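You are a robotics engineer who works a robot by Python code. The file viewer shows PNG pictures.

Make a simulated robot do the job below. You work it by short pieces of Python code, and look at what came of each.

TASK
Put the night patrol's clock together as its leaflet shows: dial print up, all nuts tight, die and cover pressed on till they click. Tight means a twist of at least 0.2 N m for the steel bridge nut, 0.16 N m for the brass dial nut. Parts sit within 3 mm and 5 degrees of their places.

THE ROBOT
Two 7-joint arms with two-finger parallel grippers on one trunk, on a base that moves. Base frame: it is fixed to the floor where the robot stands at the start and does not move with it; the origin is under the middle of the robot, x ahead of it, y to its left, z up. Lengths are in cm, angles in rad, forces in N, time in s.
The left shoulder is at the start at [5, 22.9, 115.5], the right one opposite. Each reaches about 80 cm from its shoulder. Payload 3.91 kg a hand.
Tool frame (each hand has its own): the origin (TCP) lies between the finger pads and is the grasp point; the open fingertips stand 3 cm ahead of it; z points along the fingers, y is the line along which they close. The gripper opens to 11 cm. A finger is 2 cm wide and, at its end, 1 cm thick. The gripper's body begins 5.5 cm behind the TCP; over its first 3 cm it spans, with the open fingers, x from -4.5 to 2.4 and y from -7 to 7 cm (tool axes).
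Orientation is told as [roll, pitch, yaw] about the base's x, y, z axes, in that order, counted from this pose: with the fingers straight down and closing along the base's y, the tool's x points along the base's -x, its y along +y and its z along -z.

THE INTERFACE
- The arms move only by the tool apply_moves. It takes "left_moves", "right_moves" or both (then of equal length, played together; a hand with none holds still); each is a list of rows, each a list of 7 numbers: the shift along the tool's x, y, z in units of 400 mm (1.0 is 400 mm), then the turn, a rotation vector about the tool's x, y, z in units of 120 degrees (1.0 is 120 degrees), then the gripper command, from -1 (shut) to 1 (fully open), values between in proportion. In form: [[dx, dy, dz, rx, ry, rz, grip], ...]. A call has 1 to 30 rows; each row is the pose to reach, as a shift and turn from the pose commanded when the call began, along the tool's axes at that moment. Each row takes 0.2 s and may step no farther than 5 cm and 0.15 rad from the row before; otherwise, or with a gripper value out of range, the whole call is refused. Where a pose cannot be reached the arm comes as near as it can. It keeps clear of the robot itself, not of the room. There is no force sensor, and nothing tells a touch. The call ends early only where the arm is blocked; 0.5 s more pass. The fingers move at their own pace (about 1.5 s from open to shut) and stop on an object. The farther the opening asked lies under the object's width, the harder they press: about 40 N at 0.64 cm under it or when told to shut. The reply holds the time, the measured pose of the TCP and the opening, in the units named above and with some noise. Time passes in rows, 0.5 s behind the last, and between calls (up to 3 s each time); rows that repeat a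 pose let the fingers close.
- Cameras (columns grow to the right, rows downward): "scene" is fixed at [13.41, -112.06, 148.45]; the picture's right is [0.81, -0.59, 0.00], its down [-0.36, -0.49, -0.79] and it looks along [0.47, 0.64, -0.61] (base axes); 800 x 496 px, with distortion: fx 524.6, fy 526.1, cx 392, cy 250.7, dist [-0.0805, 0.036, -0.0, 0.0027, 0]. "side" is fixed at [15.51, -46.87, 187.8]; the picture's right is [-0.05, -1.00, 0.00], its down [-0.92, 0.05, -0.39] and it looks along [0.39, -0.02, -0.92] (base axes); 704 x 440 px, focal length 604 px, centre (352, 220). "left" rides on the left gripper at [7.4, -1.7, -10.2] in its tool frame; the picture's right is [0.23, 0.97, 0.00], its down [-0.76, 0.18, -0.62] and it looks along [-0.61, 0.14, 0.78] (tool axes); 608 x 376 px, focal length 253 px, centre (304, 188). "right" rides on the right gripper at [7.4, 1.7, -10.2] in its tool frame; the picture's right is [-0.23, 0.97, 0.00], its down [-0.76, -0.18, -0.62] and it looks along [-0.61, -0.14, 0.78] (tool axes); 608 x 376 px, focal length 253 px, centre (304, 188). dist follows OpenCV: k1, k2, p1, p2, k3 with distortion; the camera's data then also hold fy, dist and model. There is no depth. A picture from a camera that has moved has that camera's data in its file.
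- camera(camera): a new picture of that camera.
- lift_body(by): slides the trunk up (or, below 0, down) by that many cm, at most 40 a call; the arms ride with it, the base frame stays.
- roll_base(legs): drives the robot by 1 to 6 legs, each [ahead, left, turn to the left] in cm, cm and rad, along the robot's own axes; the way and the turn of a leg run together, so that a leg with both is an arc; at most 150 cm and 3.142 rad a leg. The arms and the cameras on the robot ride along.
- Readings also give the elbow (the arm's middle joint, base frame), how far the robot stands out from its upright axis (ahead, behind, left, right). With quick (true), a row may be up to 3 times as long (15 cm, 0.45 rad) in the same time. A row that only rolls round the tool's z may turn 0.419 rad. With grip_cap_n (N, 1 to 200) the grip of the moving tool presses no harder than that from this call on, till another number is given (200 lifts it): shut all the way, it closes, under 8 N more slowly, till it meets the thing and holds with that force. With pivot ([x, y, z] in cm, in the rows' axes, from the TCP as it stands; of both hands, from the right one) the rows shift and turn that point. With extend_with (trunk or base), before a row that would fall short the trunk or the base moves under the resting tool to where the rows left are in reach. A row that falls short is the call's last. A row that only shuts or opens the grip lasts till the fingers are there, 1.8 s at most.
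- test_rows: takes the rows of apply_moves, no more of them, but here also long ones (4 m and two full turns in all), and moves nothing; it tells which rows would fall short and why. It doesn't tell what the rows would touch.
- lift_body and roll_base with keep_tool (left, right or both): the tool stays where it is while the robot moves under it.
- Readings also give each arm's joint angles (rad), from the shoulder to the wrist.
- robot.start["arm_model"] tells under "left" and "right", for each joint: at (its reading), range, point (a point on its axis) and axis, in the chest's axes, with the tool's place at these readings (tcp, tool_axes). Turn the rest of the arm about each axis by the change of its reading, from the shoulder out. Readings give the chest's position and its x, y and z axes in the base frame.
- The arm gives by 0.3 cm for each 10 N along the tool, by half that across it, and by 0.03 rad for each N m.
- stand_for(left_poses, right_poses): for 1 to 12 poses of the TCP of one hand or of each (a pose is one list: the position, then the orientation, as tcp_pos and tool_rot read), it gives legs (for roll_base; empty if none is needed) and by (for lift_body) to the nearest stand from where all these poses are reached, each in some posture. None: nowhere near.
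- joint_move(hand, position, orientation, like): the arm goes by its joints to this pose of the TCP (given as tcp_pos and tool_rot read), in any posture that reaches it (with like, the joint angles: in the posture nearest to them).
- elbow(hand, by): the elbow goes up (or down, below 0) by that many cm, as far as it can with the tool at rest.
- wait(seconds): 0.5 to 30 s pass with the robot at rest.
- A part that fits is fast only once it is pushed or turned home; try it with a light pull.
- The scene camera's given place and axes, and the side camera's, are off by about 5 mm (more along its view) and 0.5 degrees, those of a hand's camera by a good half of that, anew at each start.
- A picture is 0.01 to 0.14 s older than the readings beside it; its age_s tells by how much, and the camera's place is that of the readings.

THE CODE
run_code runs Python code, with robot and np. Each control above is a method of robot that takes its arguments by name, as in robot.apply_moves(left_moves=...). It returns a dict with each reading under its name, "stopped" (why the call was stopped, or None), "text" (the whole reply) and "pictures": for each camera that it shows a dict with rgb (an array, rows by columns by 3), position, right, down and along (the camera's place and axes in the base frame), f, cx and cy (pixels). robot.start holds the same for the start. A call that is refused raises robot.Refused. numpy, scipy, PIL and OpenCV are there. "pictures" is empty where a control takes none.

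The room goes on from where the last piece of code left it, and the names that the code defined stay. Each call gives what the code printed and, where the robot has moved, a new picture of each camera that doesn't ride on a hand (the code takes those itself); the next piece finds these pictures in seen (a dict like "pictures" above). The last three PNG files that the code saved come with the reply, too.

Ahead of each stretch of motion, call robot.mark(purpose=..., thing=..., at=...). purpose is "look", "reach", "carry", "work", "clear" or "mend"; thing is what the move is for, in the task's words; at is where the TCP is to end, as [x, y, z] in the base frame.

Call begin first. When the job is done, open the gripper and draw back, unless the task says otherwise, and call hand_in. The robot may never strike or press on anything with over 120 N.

Request:
begin()

```text
The code runs in /workdir/runs/start0.
time_s: 0.0
left_tcp_pos: [35.18, -2.65, 110.74]
left_tool_rot: [-0.001, 0.0, 0.001]
left_opening: 10.97
left_joint angles: [1.944, 0.201, -1.499, 1.756, -1.183, 1.642, -1.56]
left_elbow: [33.54, 27.12, 126.84]
right_tcp_pos: [30.45, -37.18, 107.78]
right_tool_rot: [-0.001, 0.001, 0.0]
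right_opening: 11.0
right_joint angles: [0.82, 1.501, -0.37, 2.199, -1.332, 1.962, -2.426]
right_elbow: [8.47, -53.78, 115.21]
trunk travel left (down, up): [-37.5, 12.8]
robot x, y, heading: [0.09, 0.47, 0.003]
stands out: [40.7, 29.5, 32.0, 60.2]
chest position: [-0.04, 0.06, 115.45]
chest axes: [[1.0, 0.0, 0.0], [0.0, 1.0, 0.0], [0.0, 0.0, 1.0]]
at 0 s; pictures: scene, side
```

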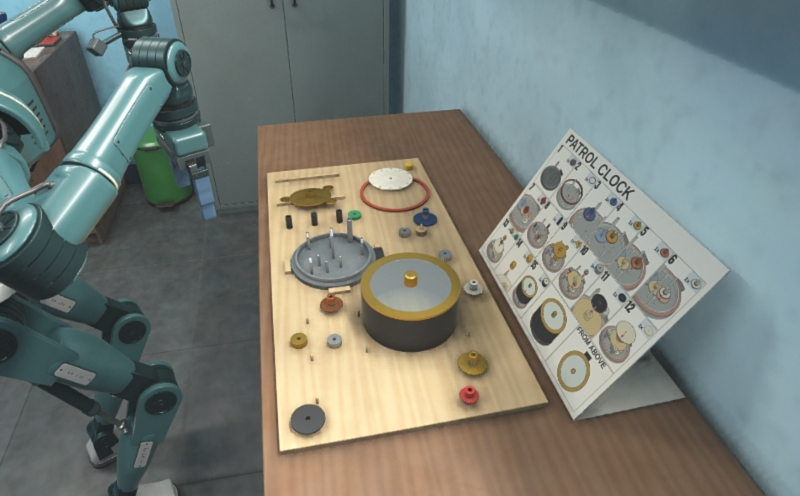

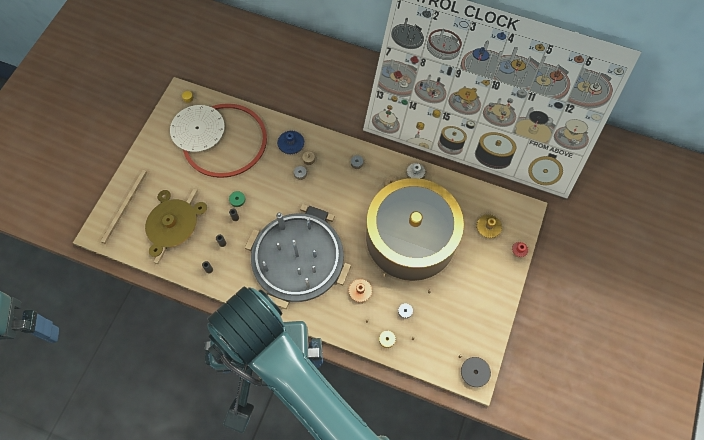

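```python
import numpy as np, cv2, os
from PIL import Image
print(robot.start.keys())
for k,v in robot.start.items():
    if k not in ('pictures',): print(k, v)
for n,p in robot.start['pictures'].items():
    print(n,{k:(v if k!='rgb' else v.shape) for k,v in p.items()})
def save(img,name,s=1,box=None,interp=cv2.INTER_CUBIC):
    if isinstance(img,dict): img=img['rgb']
    if box is not None:
        img=img[box[1]:box[3],box[0]:box[2]]
    img=cv2.resize(img,None,fx=s,fy=s,interpolation=interp)
    Image.fromarray(img).save(name)
P0=robot.start['pictures']
save(P0['scene'],'a.png',4,(470,120,740,430))
save(P0['side'],'b.png',4,(355,0,650,205))
save(P0['side'],'c.png',3,(60,60,570,420))
print(os.getcwd())
```

```text
dict_keys(['stopped', 'text', 'time_s', 'left_tcp_pos', 'left_tool_rot', 'left_opening', 'left_joint angles', 'left_elbow', 'right_tcp_pos', 'right_tool_rot', 'right_opening', 'right_joint angles', 'right_elbow', 'trunk travel left (down, up)', 'robot x, y, heading', 'stands out', 'chest position', 'chest axes', 'pictures', 'arm_model'])
stopped None
text time_s: 0.0
left_tcp_pos: [35.18, -2.65, 110.74]
left_tool_rot: [-0.001, 0.0, 0.001]
left_opening: 10.97
left_joint angles: [1.944, 0.201, -1.499, 1.756, -1.183, 1.642, -1.56]
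left_elbow: [33.54, 27.12, 126.84]
right_tcp_pos: [30.45, -37.18, 107.78]
right_tool_rot: [-0.001, 0.001, 0.0]
right_opening: 11.0
right_joint angles: [0.82, 1.501, -0.37, 2.199, -1.332, 1.962, -2.426]
right_elbow: [8.47, -53.78, 115.21]
trunk travel left (down, up): [-37.5, 12.8]
robot x, y, heading: [0.09, 0.47, 0.003]
stands out: [40.7, 29.5, 32.0, 60.2]
chest position: [-0.04, 0.06, 115.45]
chest axes: [[1.0, 0.0, 0.0], [0.0, 1.0, 0.0], [0.0, 0.0, 1.0]]
time_s 0.0
left_tcp_pos [35.18, -2.65, 110.74]
left_tool_rot [-0.001, 0.0, 0.001]
left_opening 10.97
left_joint angles [1.944, 0.201, -1.499, 1.756, -1.183, 1.642, -1.56]
left_elbow [33.54, 27.12, 126.84]
right_tcp_pos [30.45, -37.18, 107.78]
right_tool_rot [-0.001, 0.001, 0.0]
right_opening 11.0
right_joint angles [0.82, 1.501, -0.37, 2.199, -1.332, 1.962, -2.426]
right_elbow [8.47, -53.78, 115.21]
trunk travel left (down, up) [-37.5, 12.8]
robot x, y, heading [0.09, 0.47, 0.003]
stands out [40.7, 29.5, 32.0, 60.2]
chest position [-0.04, 0.06, 115.45]
chest axes [[1.0, 0.0, 0.0], [0.0, 1.0, 0.0], [0.0, 0.0, 1.0]]
arm_model {'left': {'at': [1.94447, 0.20141, -1.49959, 1.75528, -1.18298, 1.64201, -1.55998], 'range': [[-1.15192, 2.96706], [-0.40143, 2.56563], [-2.56563, 2.56563], [0.03491, 2.51327], [-2.86234, 2.86234], [-2.00713, 2.00713], [-3.00197, 3.00197]], 'point': [[5.0, 16.46, 0.0], [5.0, 22.9, 0.0], [13.48, 24.76, 3.33], [33.6, 27.15, 11.37], [35.35, 17.6, 12.8], [35.14, -2.74, 14.26], [35.14, -2.74, 8.76]], 'axis': [[0.0, -1.0, 0.0], [-0.3651, 0.0, 0.931], [-0.9122, -0.2, -0.3577], [0.3774, -0.0697, -0.9234], [0.0102, 0.9974, -0.0712], [0.9999, -0.0103, -0.0002], [0.0002, -0.0001, 1.0]], 'slides': [False, False, False, False, False, False, False], 'tcp': [35.14, -2.74, -4.74], 'tool_axes': [[-1.0, -0.0006, 0.0002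], [-0.0006, 1.0, 0.0001], [-0.0002, 0.0001, -1.0]]}, 'right': {'at': [0.82118, 1.50168, -0.36966, 2.19842, -1.33238, 1.9621, -2.42688], 'range': [[-1.15192, 2.96706], [-0.40143, 2.56563], [-2.56563, 2.56563], [0.03491, 2.51327], [-2.86234, 2.86234], [-2.00713, 2.00713], [-3.00197, 3.00197]], 'point': [[5.0, -16.46, 0.0], [5.0, -22.9, 0.0], [5.47, -32.18, -0.44], [8.37, -53.78, -0.59], [16.21, -49.54, 3.51], [30.45, -37.18, 11.29], [30.45, -37.18, 5.79]], 'axis': [[0.0, -1.0, 0.0], [-0.6814, 0.0, -0.7319], [0.0506, -0.9976, -0.0471], [-0.4347, -0.0645, 0.8983], [0.6981, 0.606, 0.3813], [-0.6555, 0.7552, -0.0001], [0.0, -0.0001, -1.0]], 'slides': [False, False, False, False, False, False, False], 'tcp': [30.45, -37.18, -7.71], 'tool_axes': [[-1.0, -0.0001, 0.0], [-0.0001, 1.0, -0.0001], [0.0, -0.0001, -1.0]]}}
scene {'position': array([  13.41, -112.06,  148.45]), 'right': array([ 0.8061, -0.5917,  0.    ]), 'down': array([-0.3603, -0.4909, -0.7932]), 'along': array([ 0.4694,  0.6395, -0.6089]), 'f': 524.6, 'cx': 392.0, 'cy': 250.7, 'fy': 526.1, 'dist': array([-0.0805,  0.036 , -0.    ,  0.0027,  0.    ]), 'model': 'radial', 'age_s': 0.073, 'rgb': (496, 800, 3)}
right {'position': array([ 23.01, -35.48, 117.99]), 'right': array([ 2.293e-01,  9.734e-01, -1.000e-04]), 'down': array([ 0.7615, -0.1793,  0.6229]), 'along': array([ 0.6062, -0.1429, -0.7823]), 'f': 253.3, 'cx': 304.0, 'cy': 188.0, 'age_s': 0.055, 'rgb': (376, 608, 3)}
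left {'position': array([ 27.95,  -4.29, 120.98]), 'right': array([-2.278e-01,  9.737e-01,  5.000e-04]), 'down': array([0.7617, 0.1778, 0.623 ]), 'along': array([ 0.6066,  0.1423, -0.7822]), 'f': 253.3, 'cx': 304.0, 'cy': 188.0, 'age_s': 0.044, 'rgb': (376, 608, 3)}
side {'position': array([ 15.51, -46.87, 187.8 ]), 'right': array([-0.0549, -0.9985,  0.    ]), 'down': array([-0.918 ,  0.0505, -0.3932]), 'along': array([ 0.3926, -0.0216, -0.9194]), 'f': 604.4, 'cx': 352.0, 'cy': 220.0, 'age_s': 0.094, 'rgb': (440, 704, 3)}
/workdir/runs/start0
at 0 s; pictures: a.png, b.png, c.png
```

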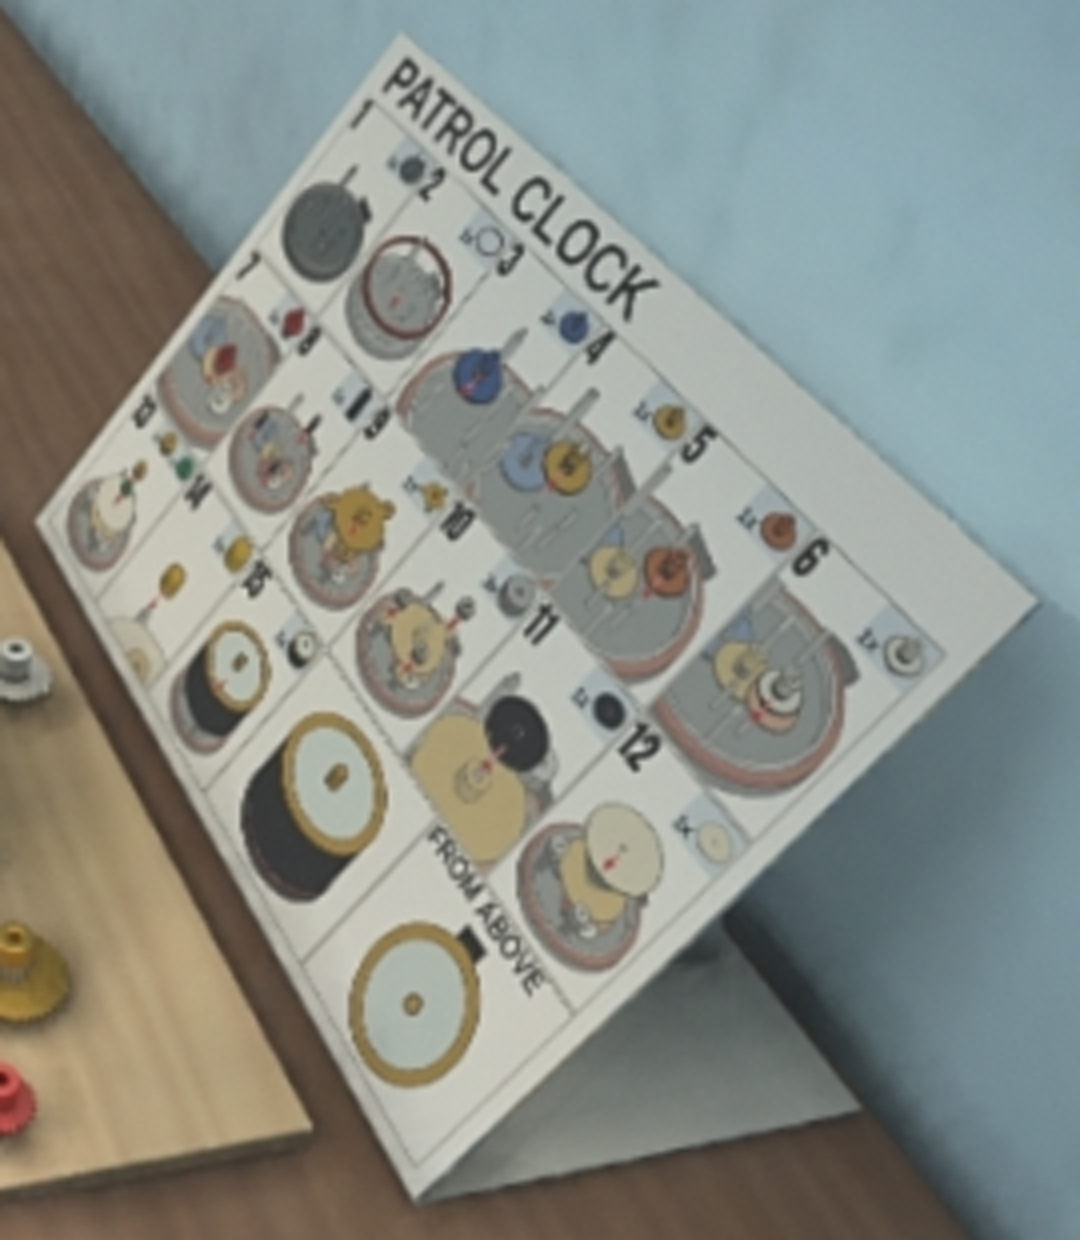

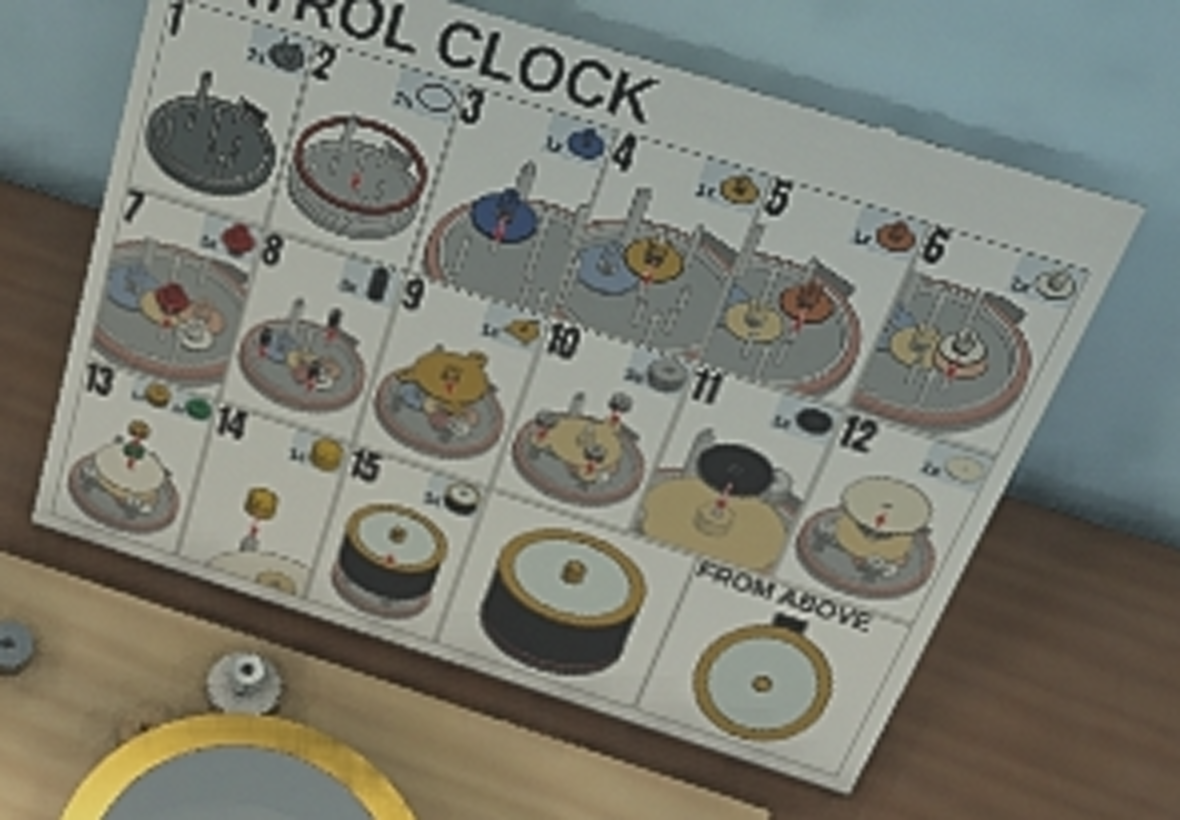

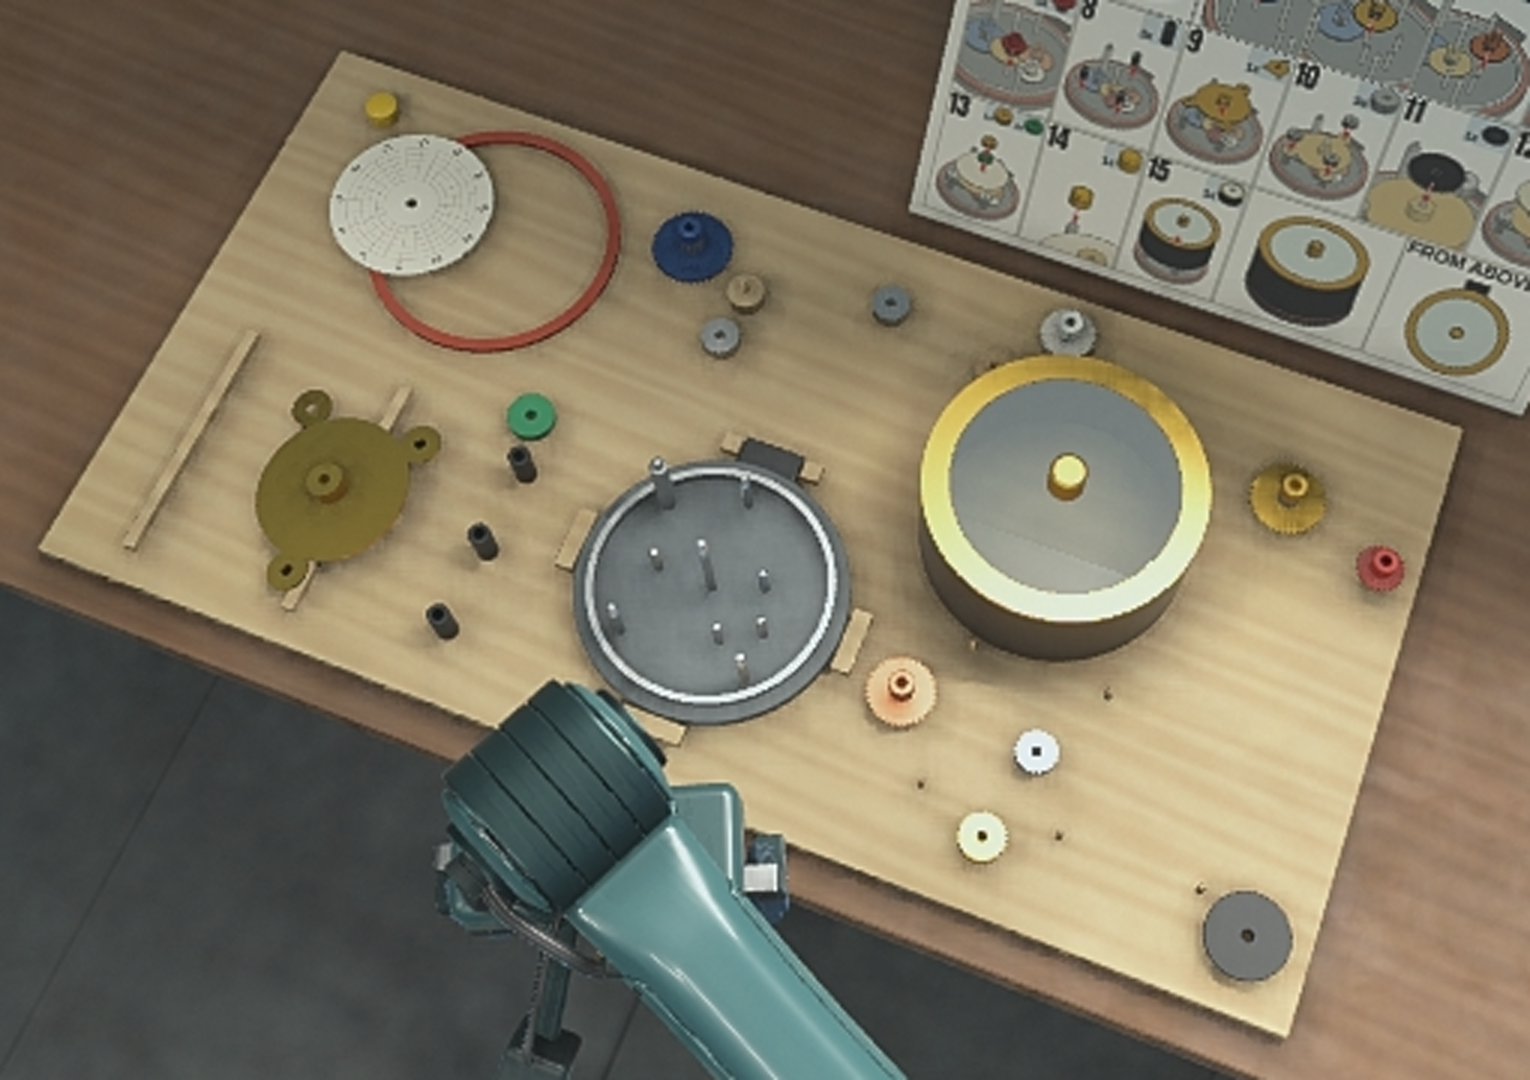

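```python
r=robot.camera(camera='side')
print(r.keys(), r['text'])
def stack(cam,n=12):
    ims=[];ps=[]
    for i in range(n):
        p=robot.camera(camera=cam)['pictures'][cam]
        ims.append(p['rgb'].astype(np.float32)); ps.append(p)
    q=dict(ps[-1]); q['f32']=np.mean(ims,0); q['rgb']=np.clip(q['f32']+.5,0,255).astype(np.uint8)
    for k in ('position','right','down','along'): q[k]=np.mean([p[k] for p in ps],0)
    q['std']=np.std(ims,0).mean()
    return q
S0=stack('side');C0=stack('scene');R0=stack('right',6);L0=stack('left',6)
print(S0['std'],C0['std'],R0['std'])
save(R0,'a.png',2.5);save(L0,'b.png',2.5);save(C0,'c.png',4,(255,145,555,460))
print(robot.camera(camera='left')['text'])
```

```text
dict_keys(['stopped', 'text', 'taken', 'pictures']) taken
0.71658474 0.73844147 5.548212
taken
at 0 s; pictures: a.png, b.png, c.png
```

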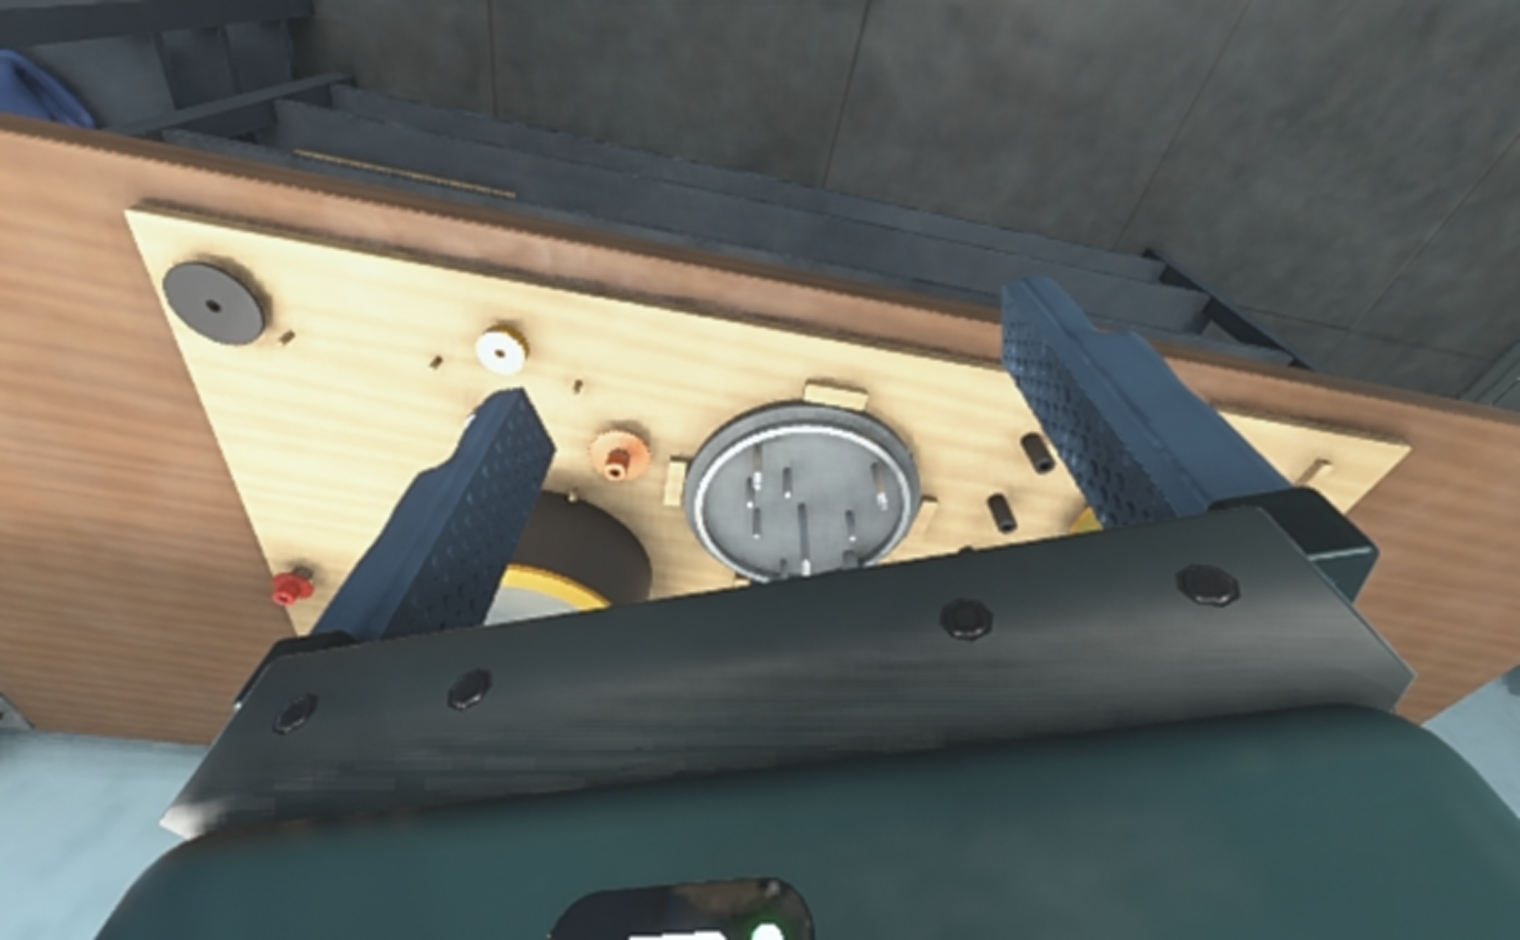

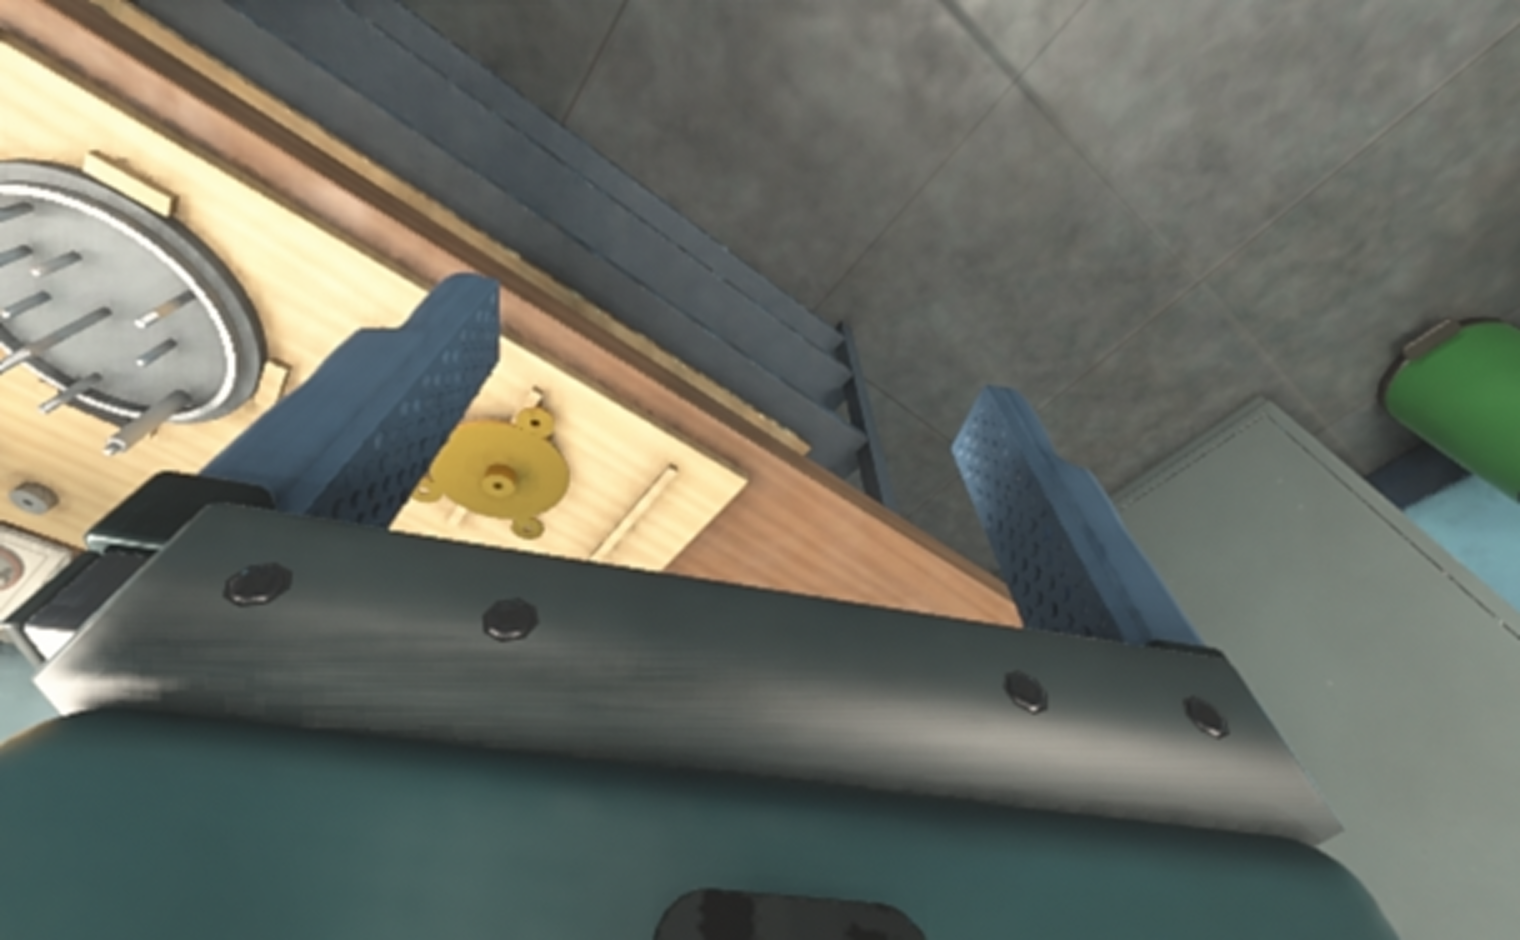

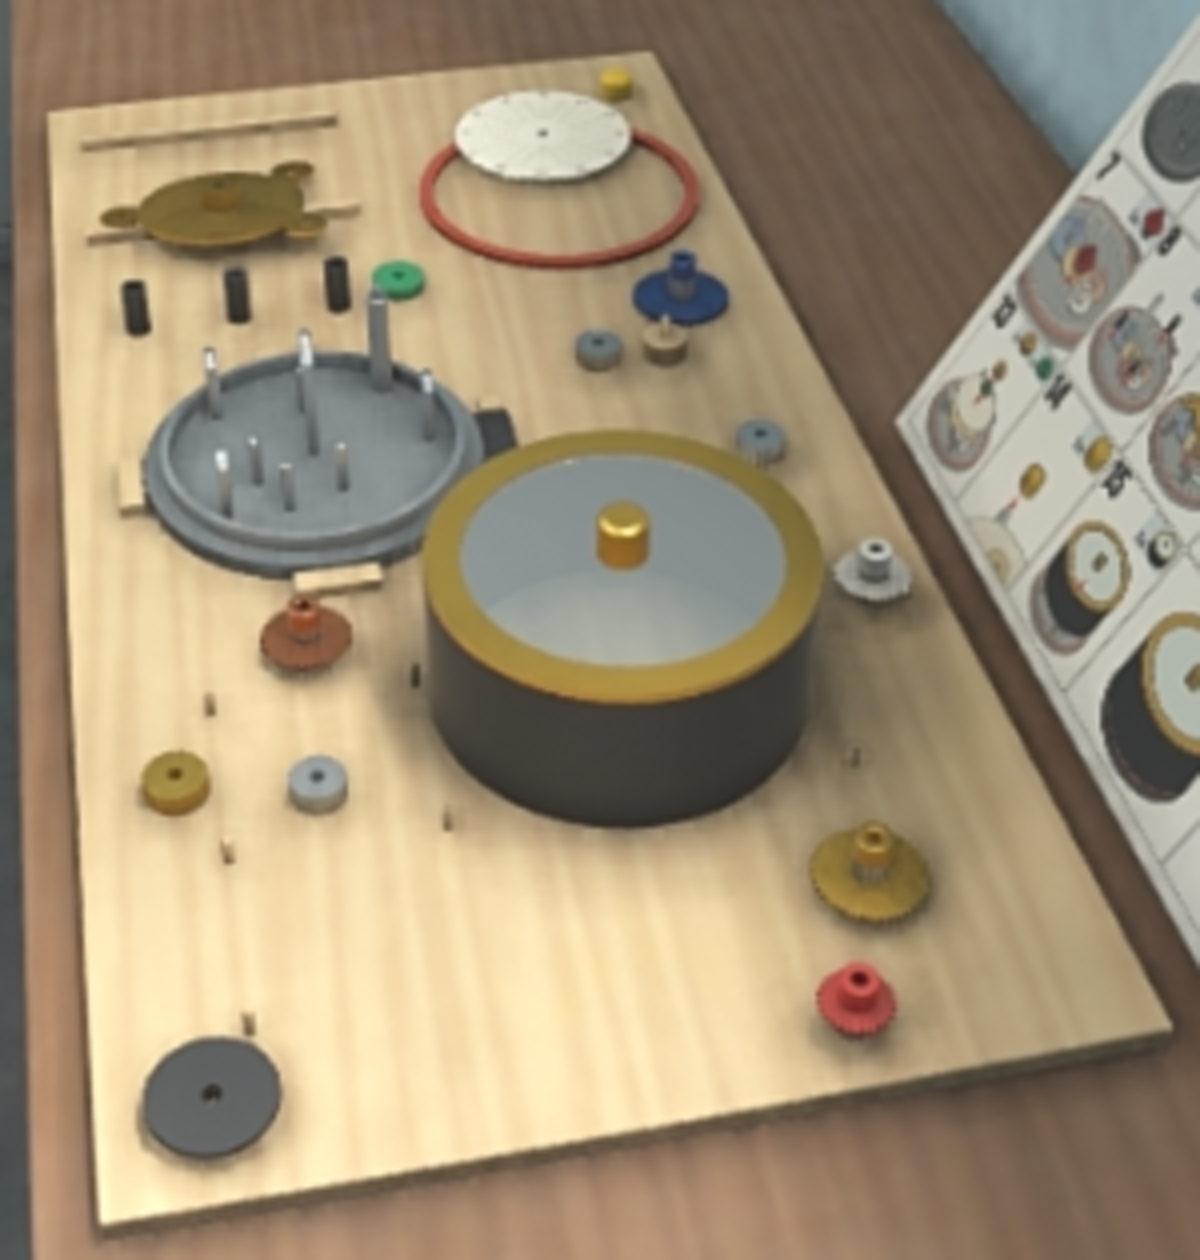

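```python
from scipy.spatial.transform import Rotation as Rot
from scipy.optimize import least_squares
def camR(p): 
    R=np.array([p['right'],p['down'],p['along']],float)
    u,s,vt=np.linalg.svd(R); return u@vt
def camK(p): return np.array([[p['f'],0,p['cx']],[0,p.get('fy',p['f']),p['cy']],[0,0,1.]])
def proj(p,X):
    X=np.asarray(X,float); sh=X.shape[:-1]
    c=(X.reshape(-1,3)-p['position'])@camR(p).T
    x=c[:,0]/c[:,2]; y=c[:,1]/c[:,2]
    if 'dist' in p:
        k1,k2,p1,p2,k3=p['dist']; r2=x*x+y*y; rad=1+k1*r2+k2*r2*r2+k3*r2**3
        x,y=x*rad+2*p1*x*y+p2*(r2+2*x*x), y*rad+p1*(r2+2*y*y)+2*p2*x*y
    return np.stack([p['f']*x+p['cx'],p.get('fy',p['f'])*y+p['cy']],-1).reshape(sh+(2,))
def ray(p,uv):
    uv=np.asarray(uv,float).reshape(-1,1,2)
    n=cv2.undistortPoints(uv,camK(p),np.array(p.get('dist',np.zeros(5)),float)).reshape(-1,2)
    d=np.c_[n,np.ones(len(n))]@camR(p); d/=np.linalg.norm(d,axis=1)[:,None]
    return d if len(d)>1 else d[0]
def onz(p,uv,z):
    d=ray(p,uv); return p['position']+d*((z-p['position'][2])/d[...,2])[...,None]
def tri(obs):
    A=np.zeros((3,3));b=np.zeros(3)
    for p,uv in obs:
        d=ray(p,uv);M=np.eye(3)-np.outer(d,d);A+=M;b+=M@p['position']
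    X=np.linalg.solve(A,b)
    return X,[np.round(proj(p,X)-uv,1) for p,uv in obs]
def up(u,v,s,box): return np.array([(u+.5)/s-.5+box[0],(v+.5)/s-.5+box[1]])
np.set_printoptions(precision=3,suppress=True,linewidth=150)
sb=(60,60);cb=(255,145);
for nm,a,b in [('bFL',(39,548),(48,113)),('bBL',(343,52),(653,52)),('bBR',(1462,428),(1172,1025)),('bFR',(1287,1035),(101,1224)),('dial',(411,202),(542,132)),('black',(1247,935),(211,1093)),('knob',(1068,468),(623,515)),('post',(658,464),(376,292)),('centre',(702,543),(303,368))]:
    print(nm,tri([(S0,up(*a,3,sb)),(C0,up(*b,4,cb))]))
# leaflet corners
Ls={'BL':((33,521),(35,521)),'BR':((852,793),(420,1204)),'TR':((1145,207),(1042,602))}
LP={}
for k,(a,b) in Ls.items():
    LP[k],e=tri([(S0,up(*a,4,(355,0))),(C0,up(*b,4,(470,120)))]);print(k,LP[k],e)
def rect(p,O,U,V,W,H):
    g=O+np.linspace(0,1,W)[None,:,None]*U+np.linspace(0,1,H)[:,None,None]*V
    uv=proj(p,g).astype(np.float32)
    return cv2.remap(p['rgb'],uv[...,0],uv[...,1],cv2.INTER_LANCZOS4)
U=LP['BR']-LP['BL'];V=LP['BR']-LP['TR'];O=LP['BL']-V
print(np.linalg.norm(U),np.linalg.norm(V))
W=1800;H=int(W*np.linalg.norm(V)/np.linalg.norm(U))
save(rect(S0,O,U,V,W,H),'a.png');save(rect(C0,O,U,V,W,H),'b.png')
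```

```text
bFL (array([58.181,  2.922, 82.586]), [array([-0.6,  3. ]), array([ 1.9, -1. ])])
bBL (array([ 94.793, -13.592,  82.457]), [array([-0.5,  2. ]), array([ 1.4, -0.9])])
bBR (array([ 61.792, -86.798,  82.282]), [array([-0.6,  2. ]), array([ 2.2, -1.3])])
bFR (array([ 25.098, -70.32 ,  82.441]), [array([0.1, 3.2]), array([ 3.3, -1.9])])
dial (array([ 81.571, -19.142,  83.328]), [array([-0.6,  2.5]), array([ 1.8, -1.1])])
black (array([ 30.565, -68.585,  83.535]), [array([-0.1,  2.8]), array([ 2.9, -1.6])])
knob (array([ 55.954, -59.949,  92.43 ]), [array([-0.6,  2.7]), array([ 2.4, -1.4])])
post (array([ 58.744, -36.21 ,  89.6  ]), [array([-0.5,  2.6]), array([ 2. , -1.2])])
centre (array([ 53.429, -38.589,  88.832]), [array([-0.9,  5.2]), array([ 4.1, -2.4])])
BL [ 80.068 -52.51   81.843] [array([-0.6,  2.1]), array([ 1.8, -1.1])]
BR [ 62.914 -91.302  81.396] [array([-0.6,  1.9]), array([ 2.3, -1.3])]
TR [ 76.826 -97.397 107.685] [array([-0.9,  1.4]), array([ 1.9, -1.1])]
42.41760971497726 30.361457637389094
at 0 s; pictures: a.png, b.png
```

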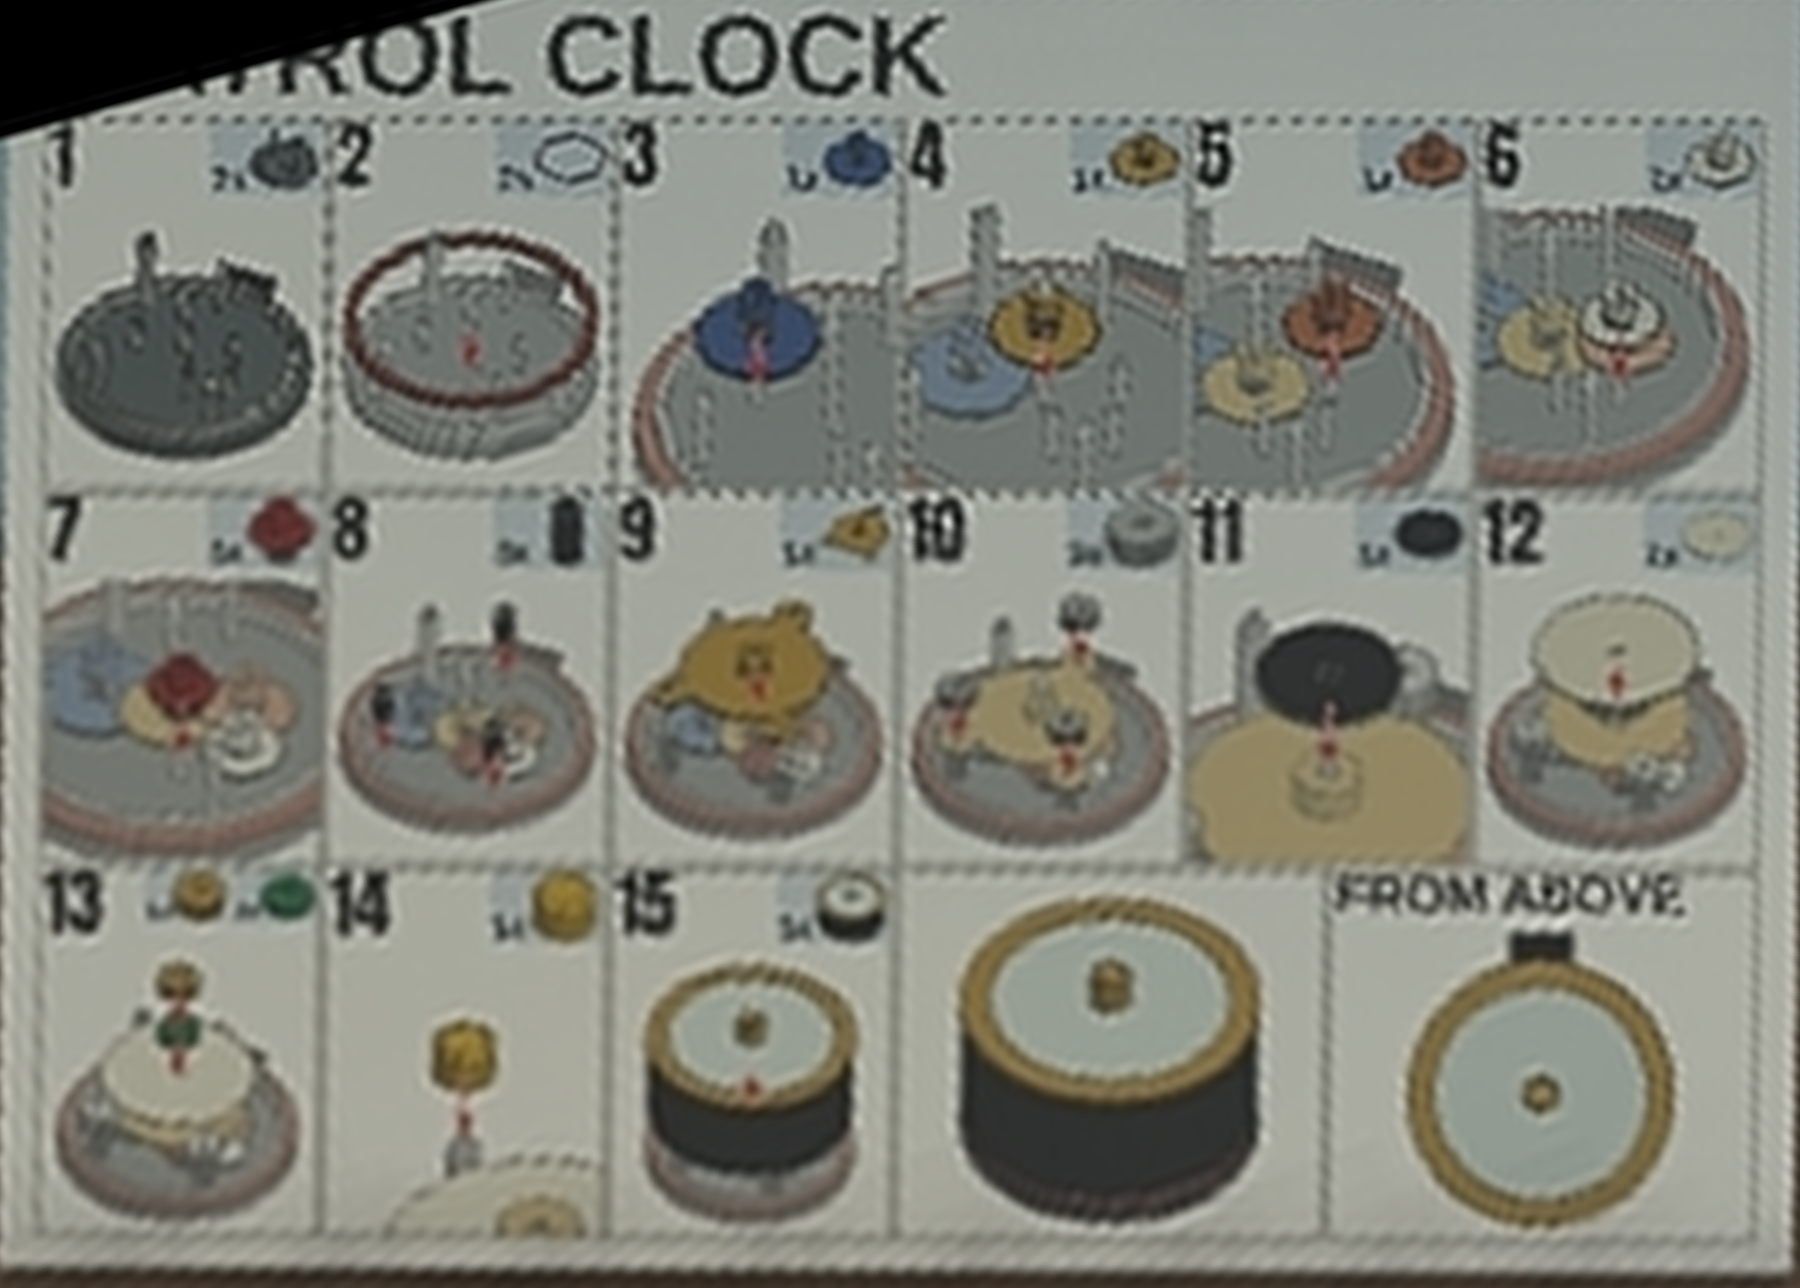

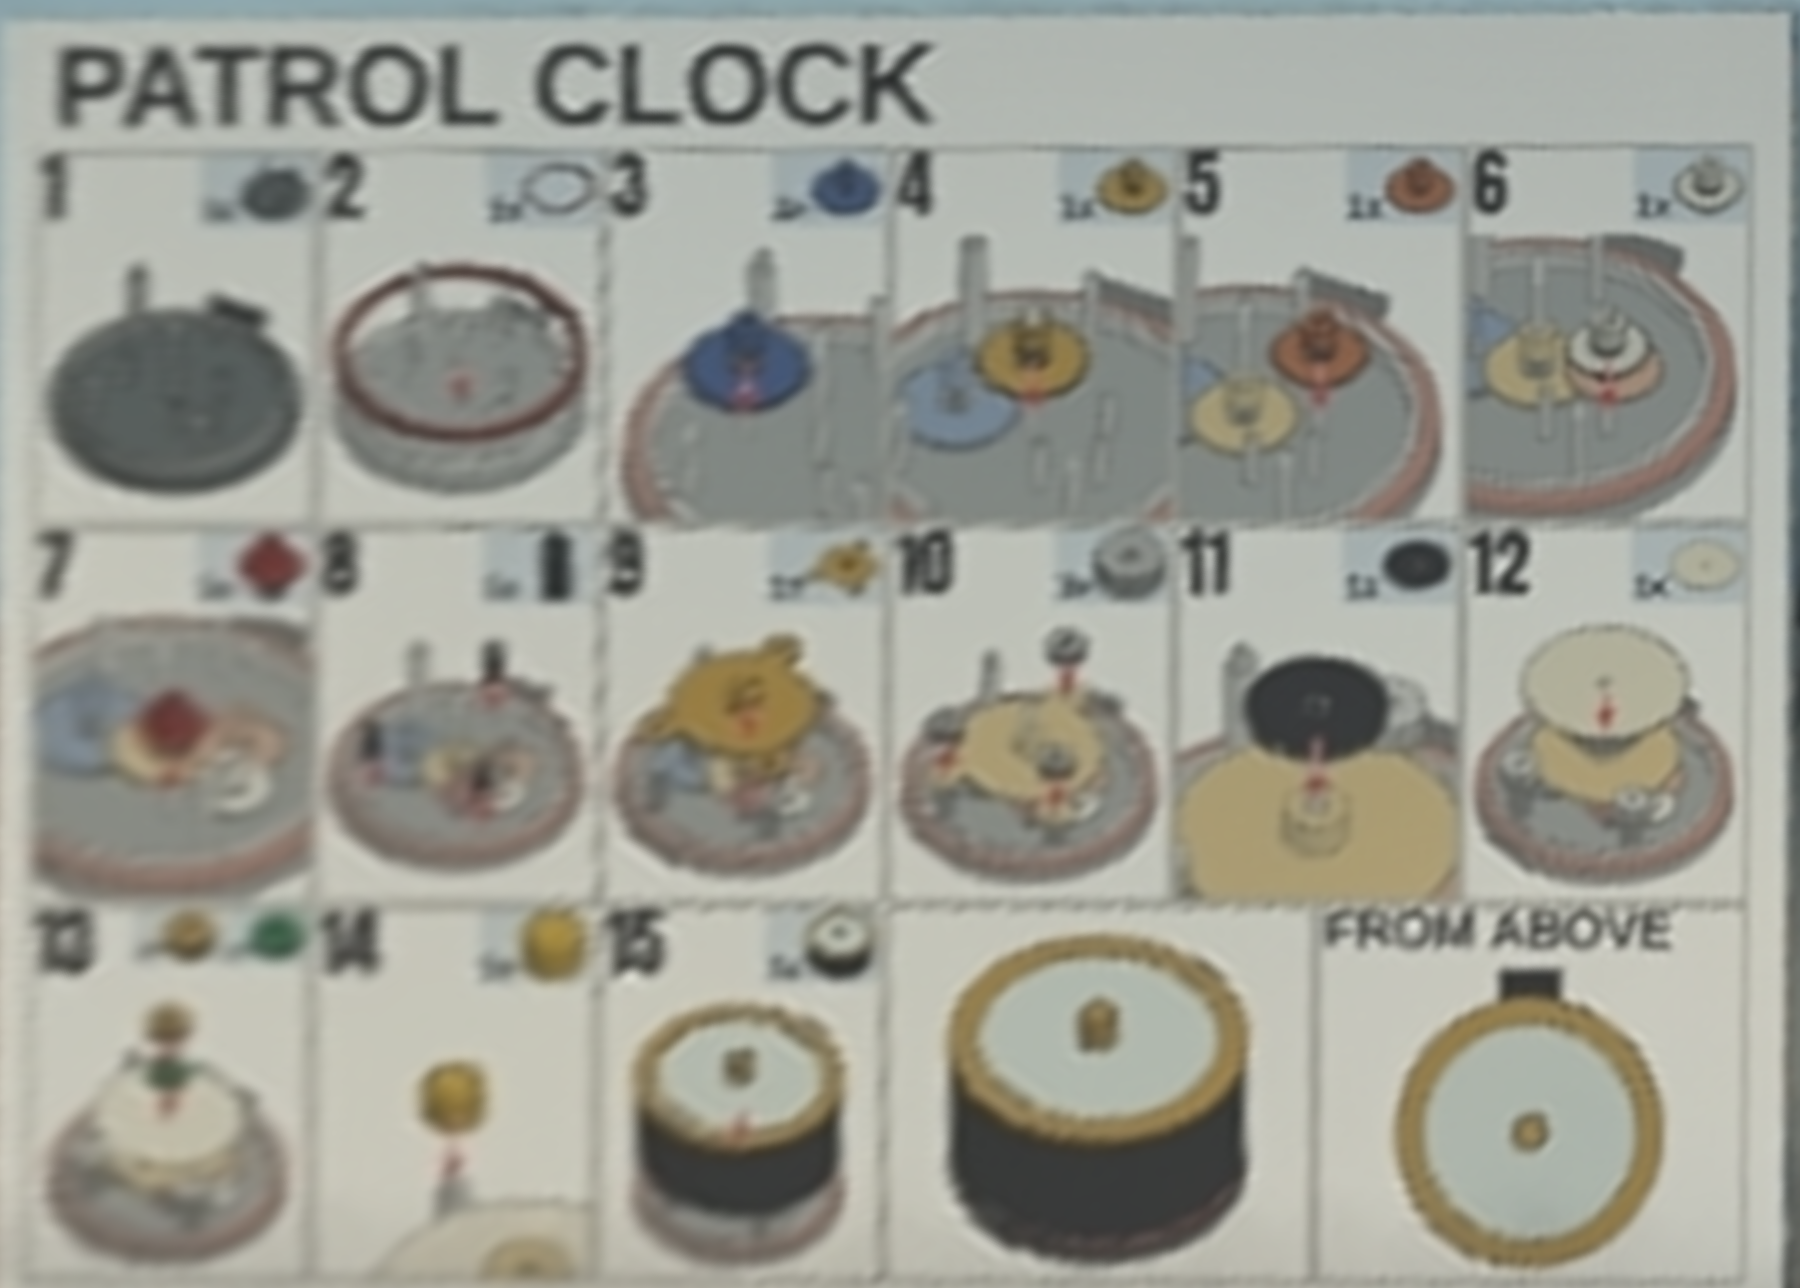

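```python
save(S0,'a.png',9,(150,80,330,215))
save(C0,'b.png',9,(268,150,448,300))
save(S0,'c.png',9,(130,180,360,310))
```

```text
at 0 s; pictures: a.png, b.png
```

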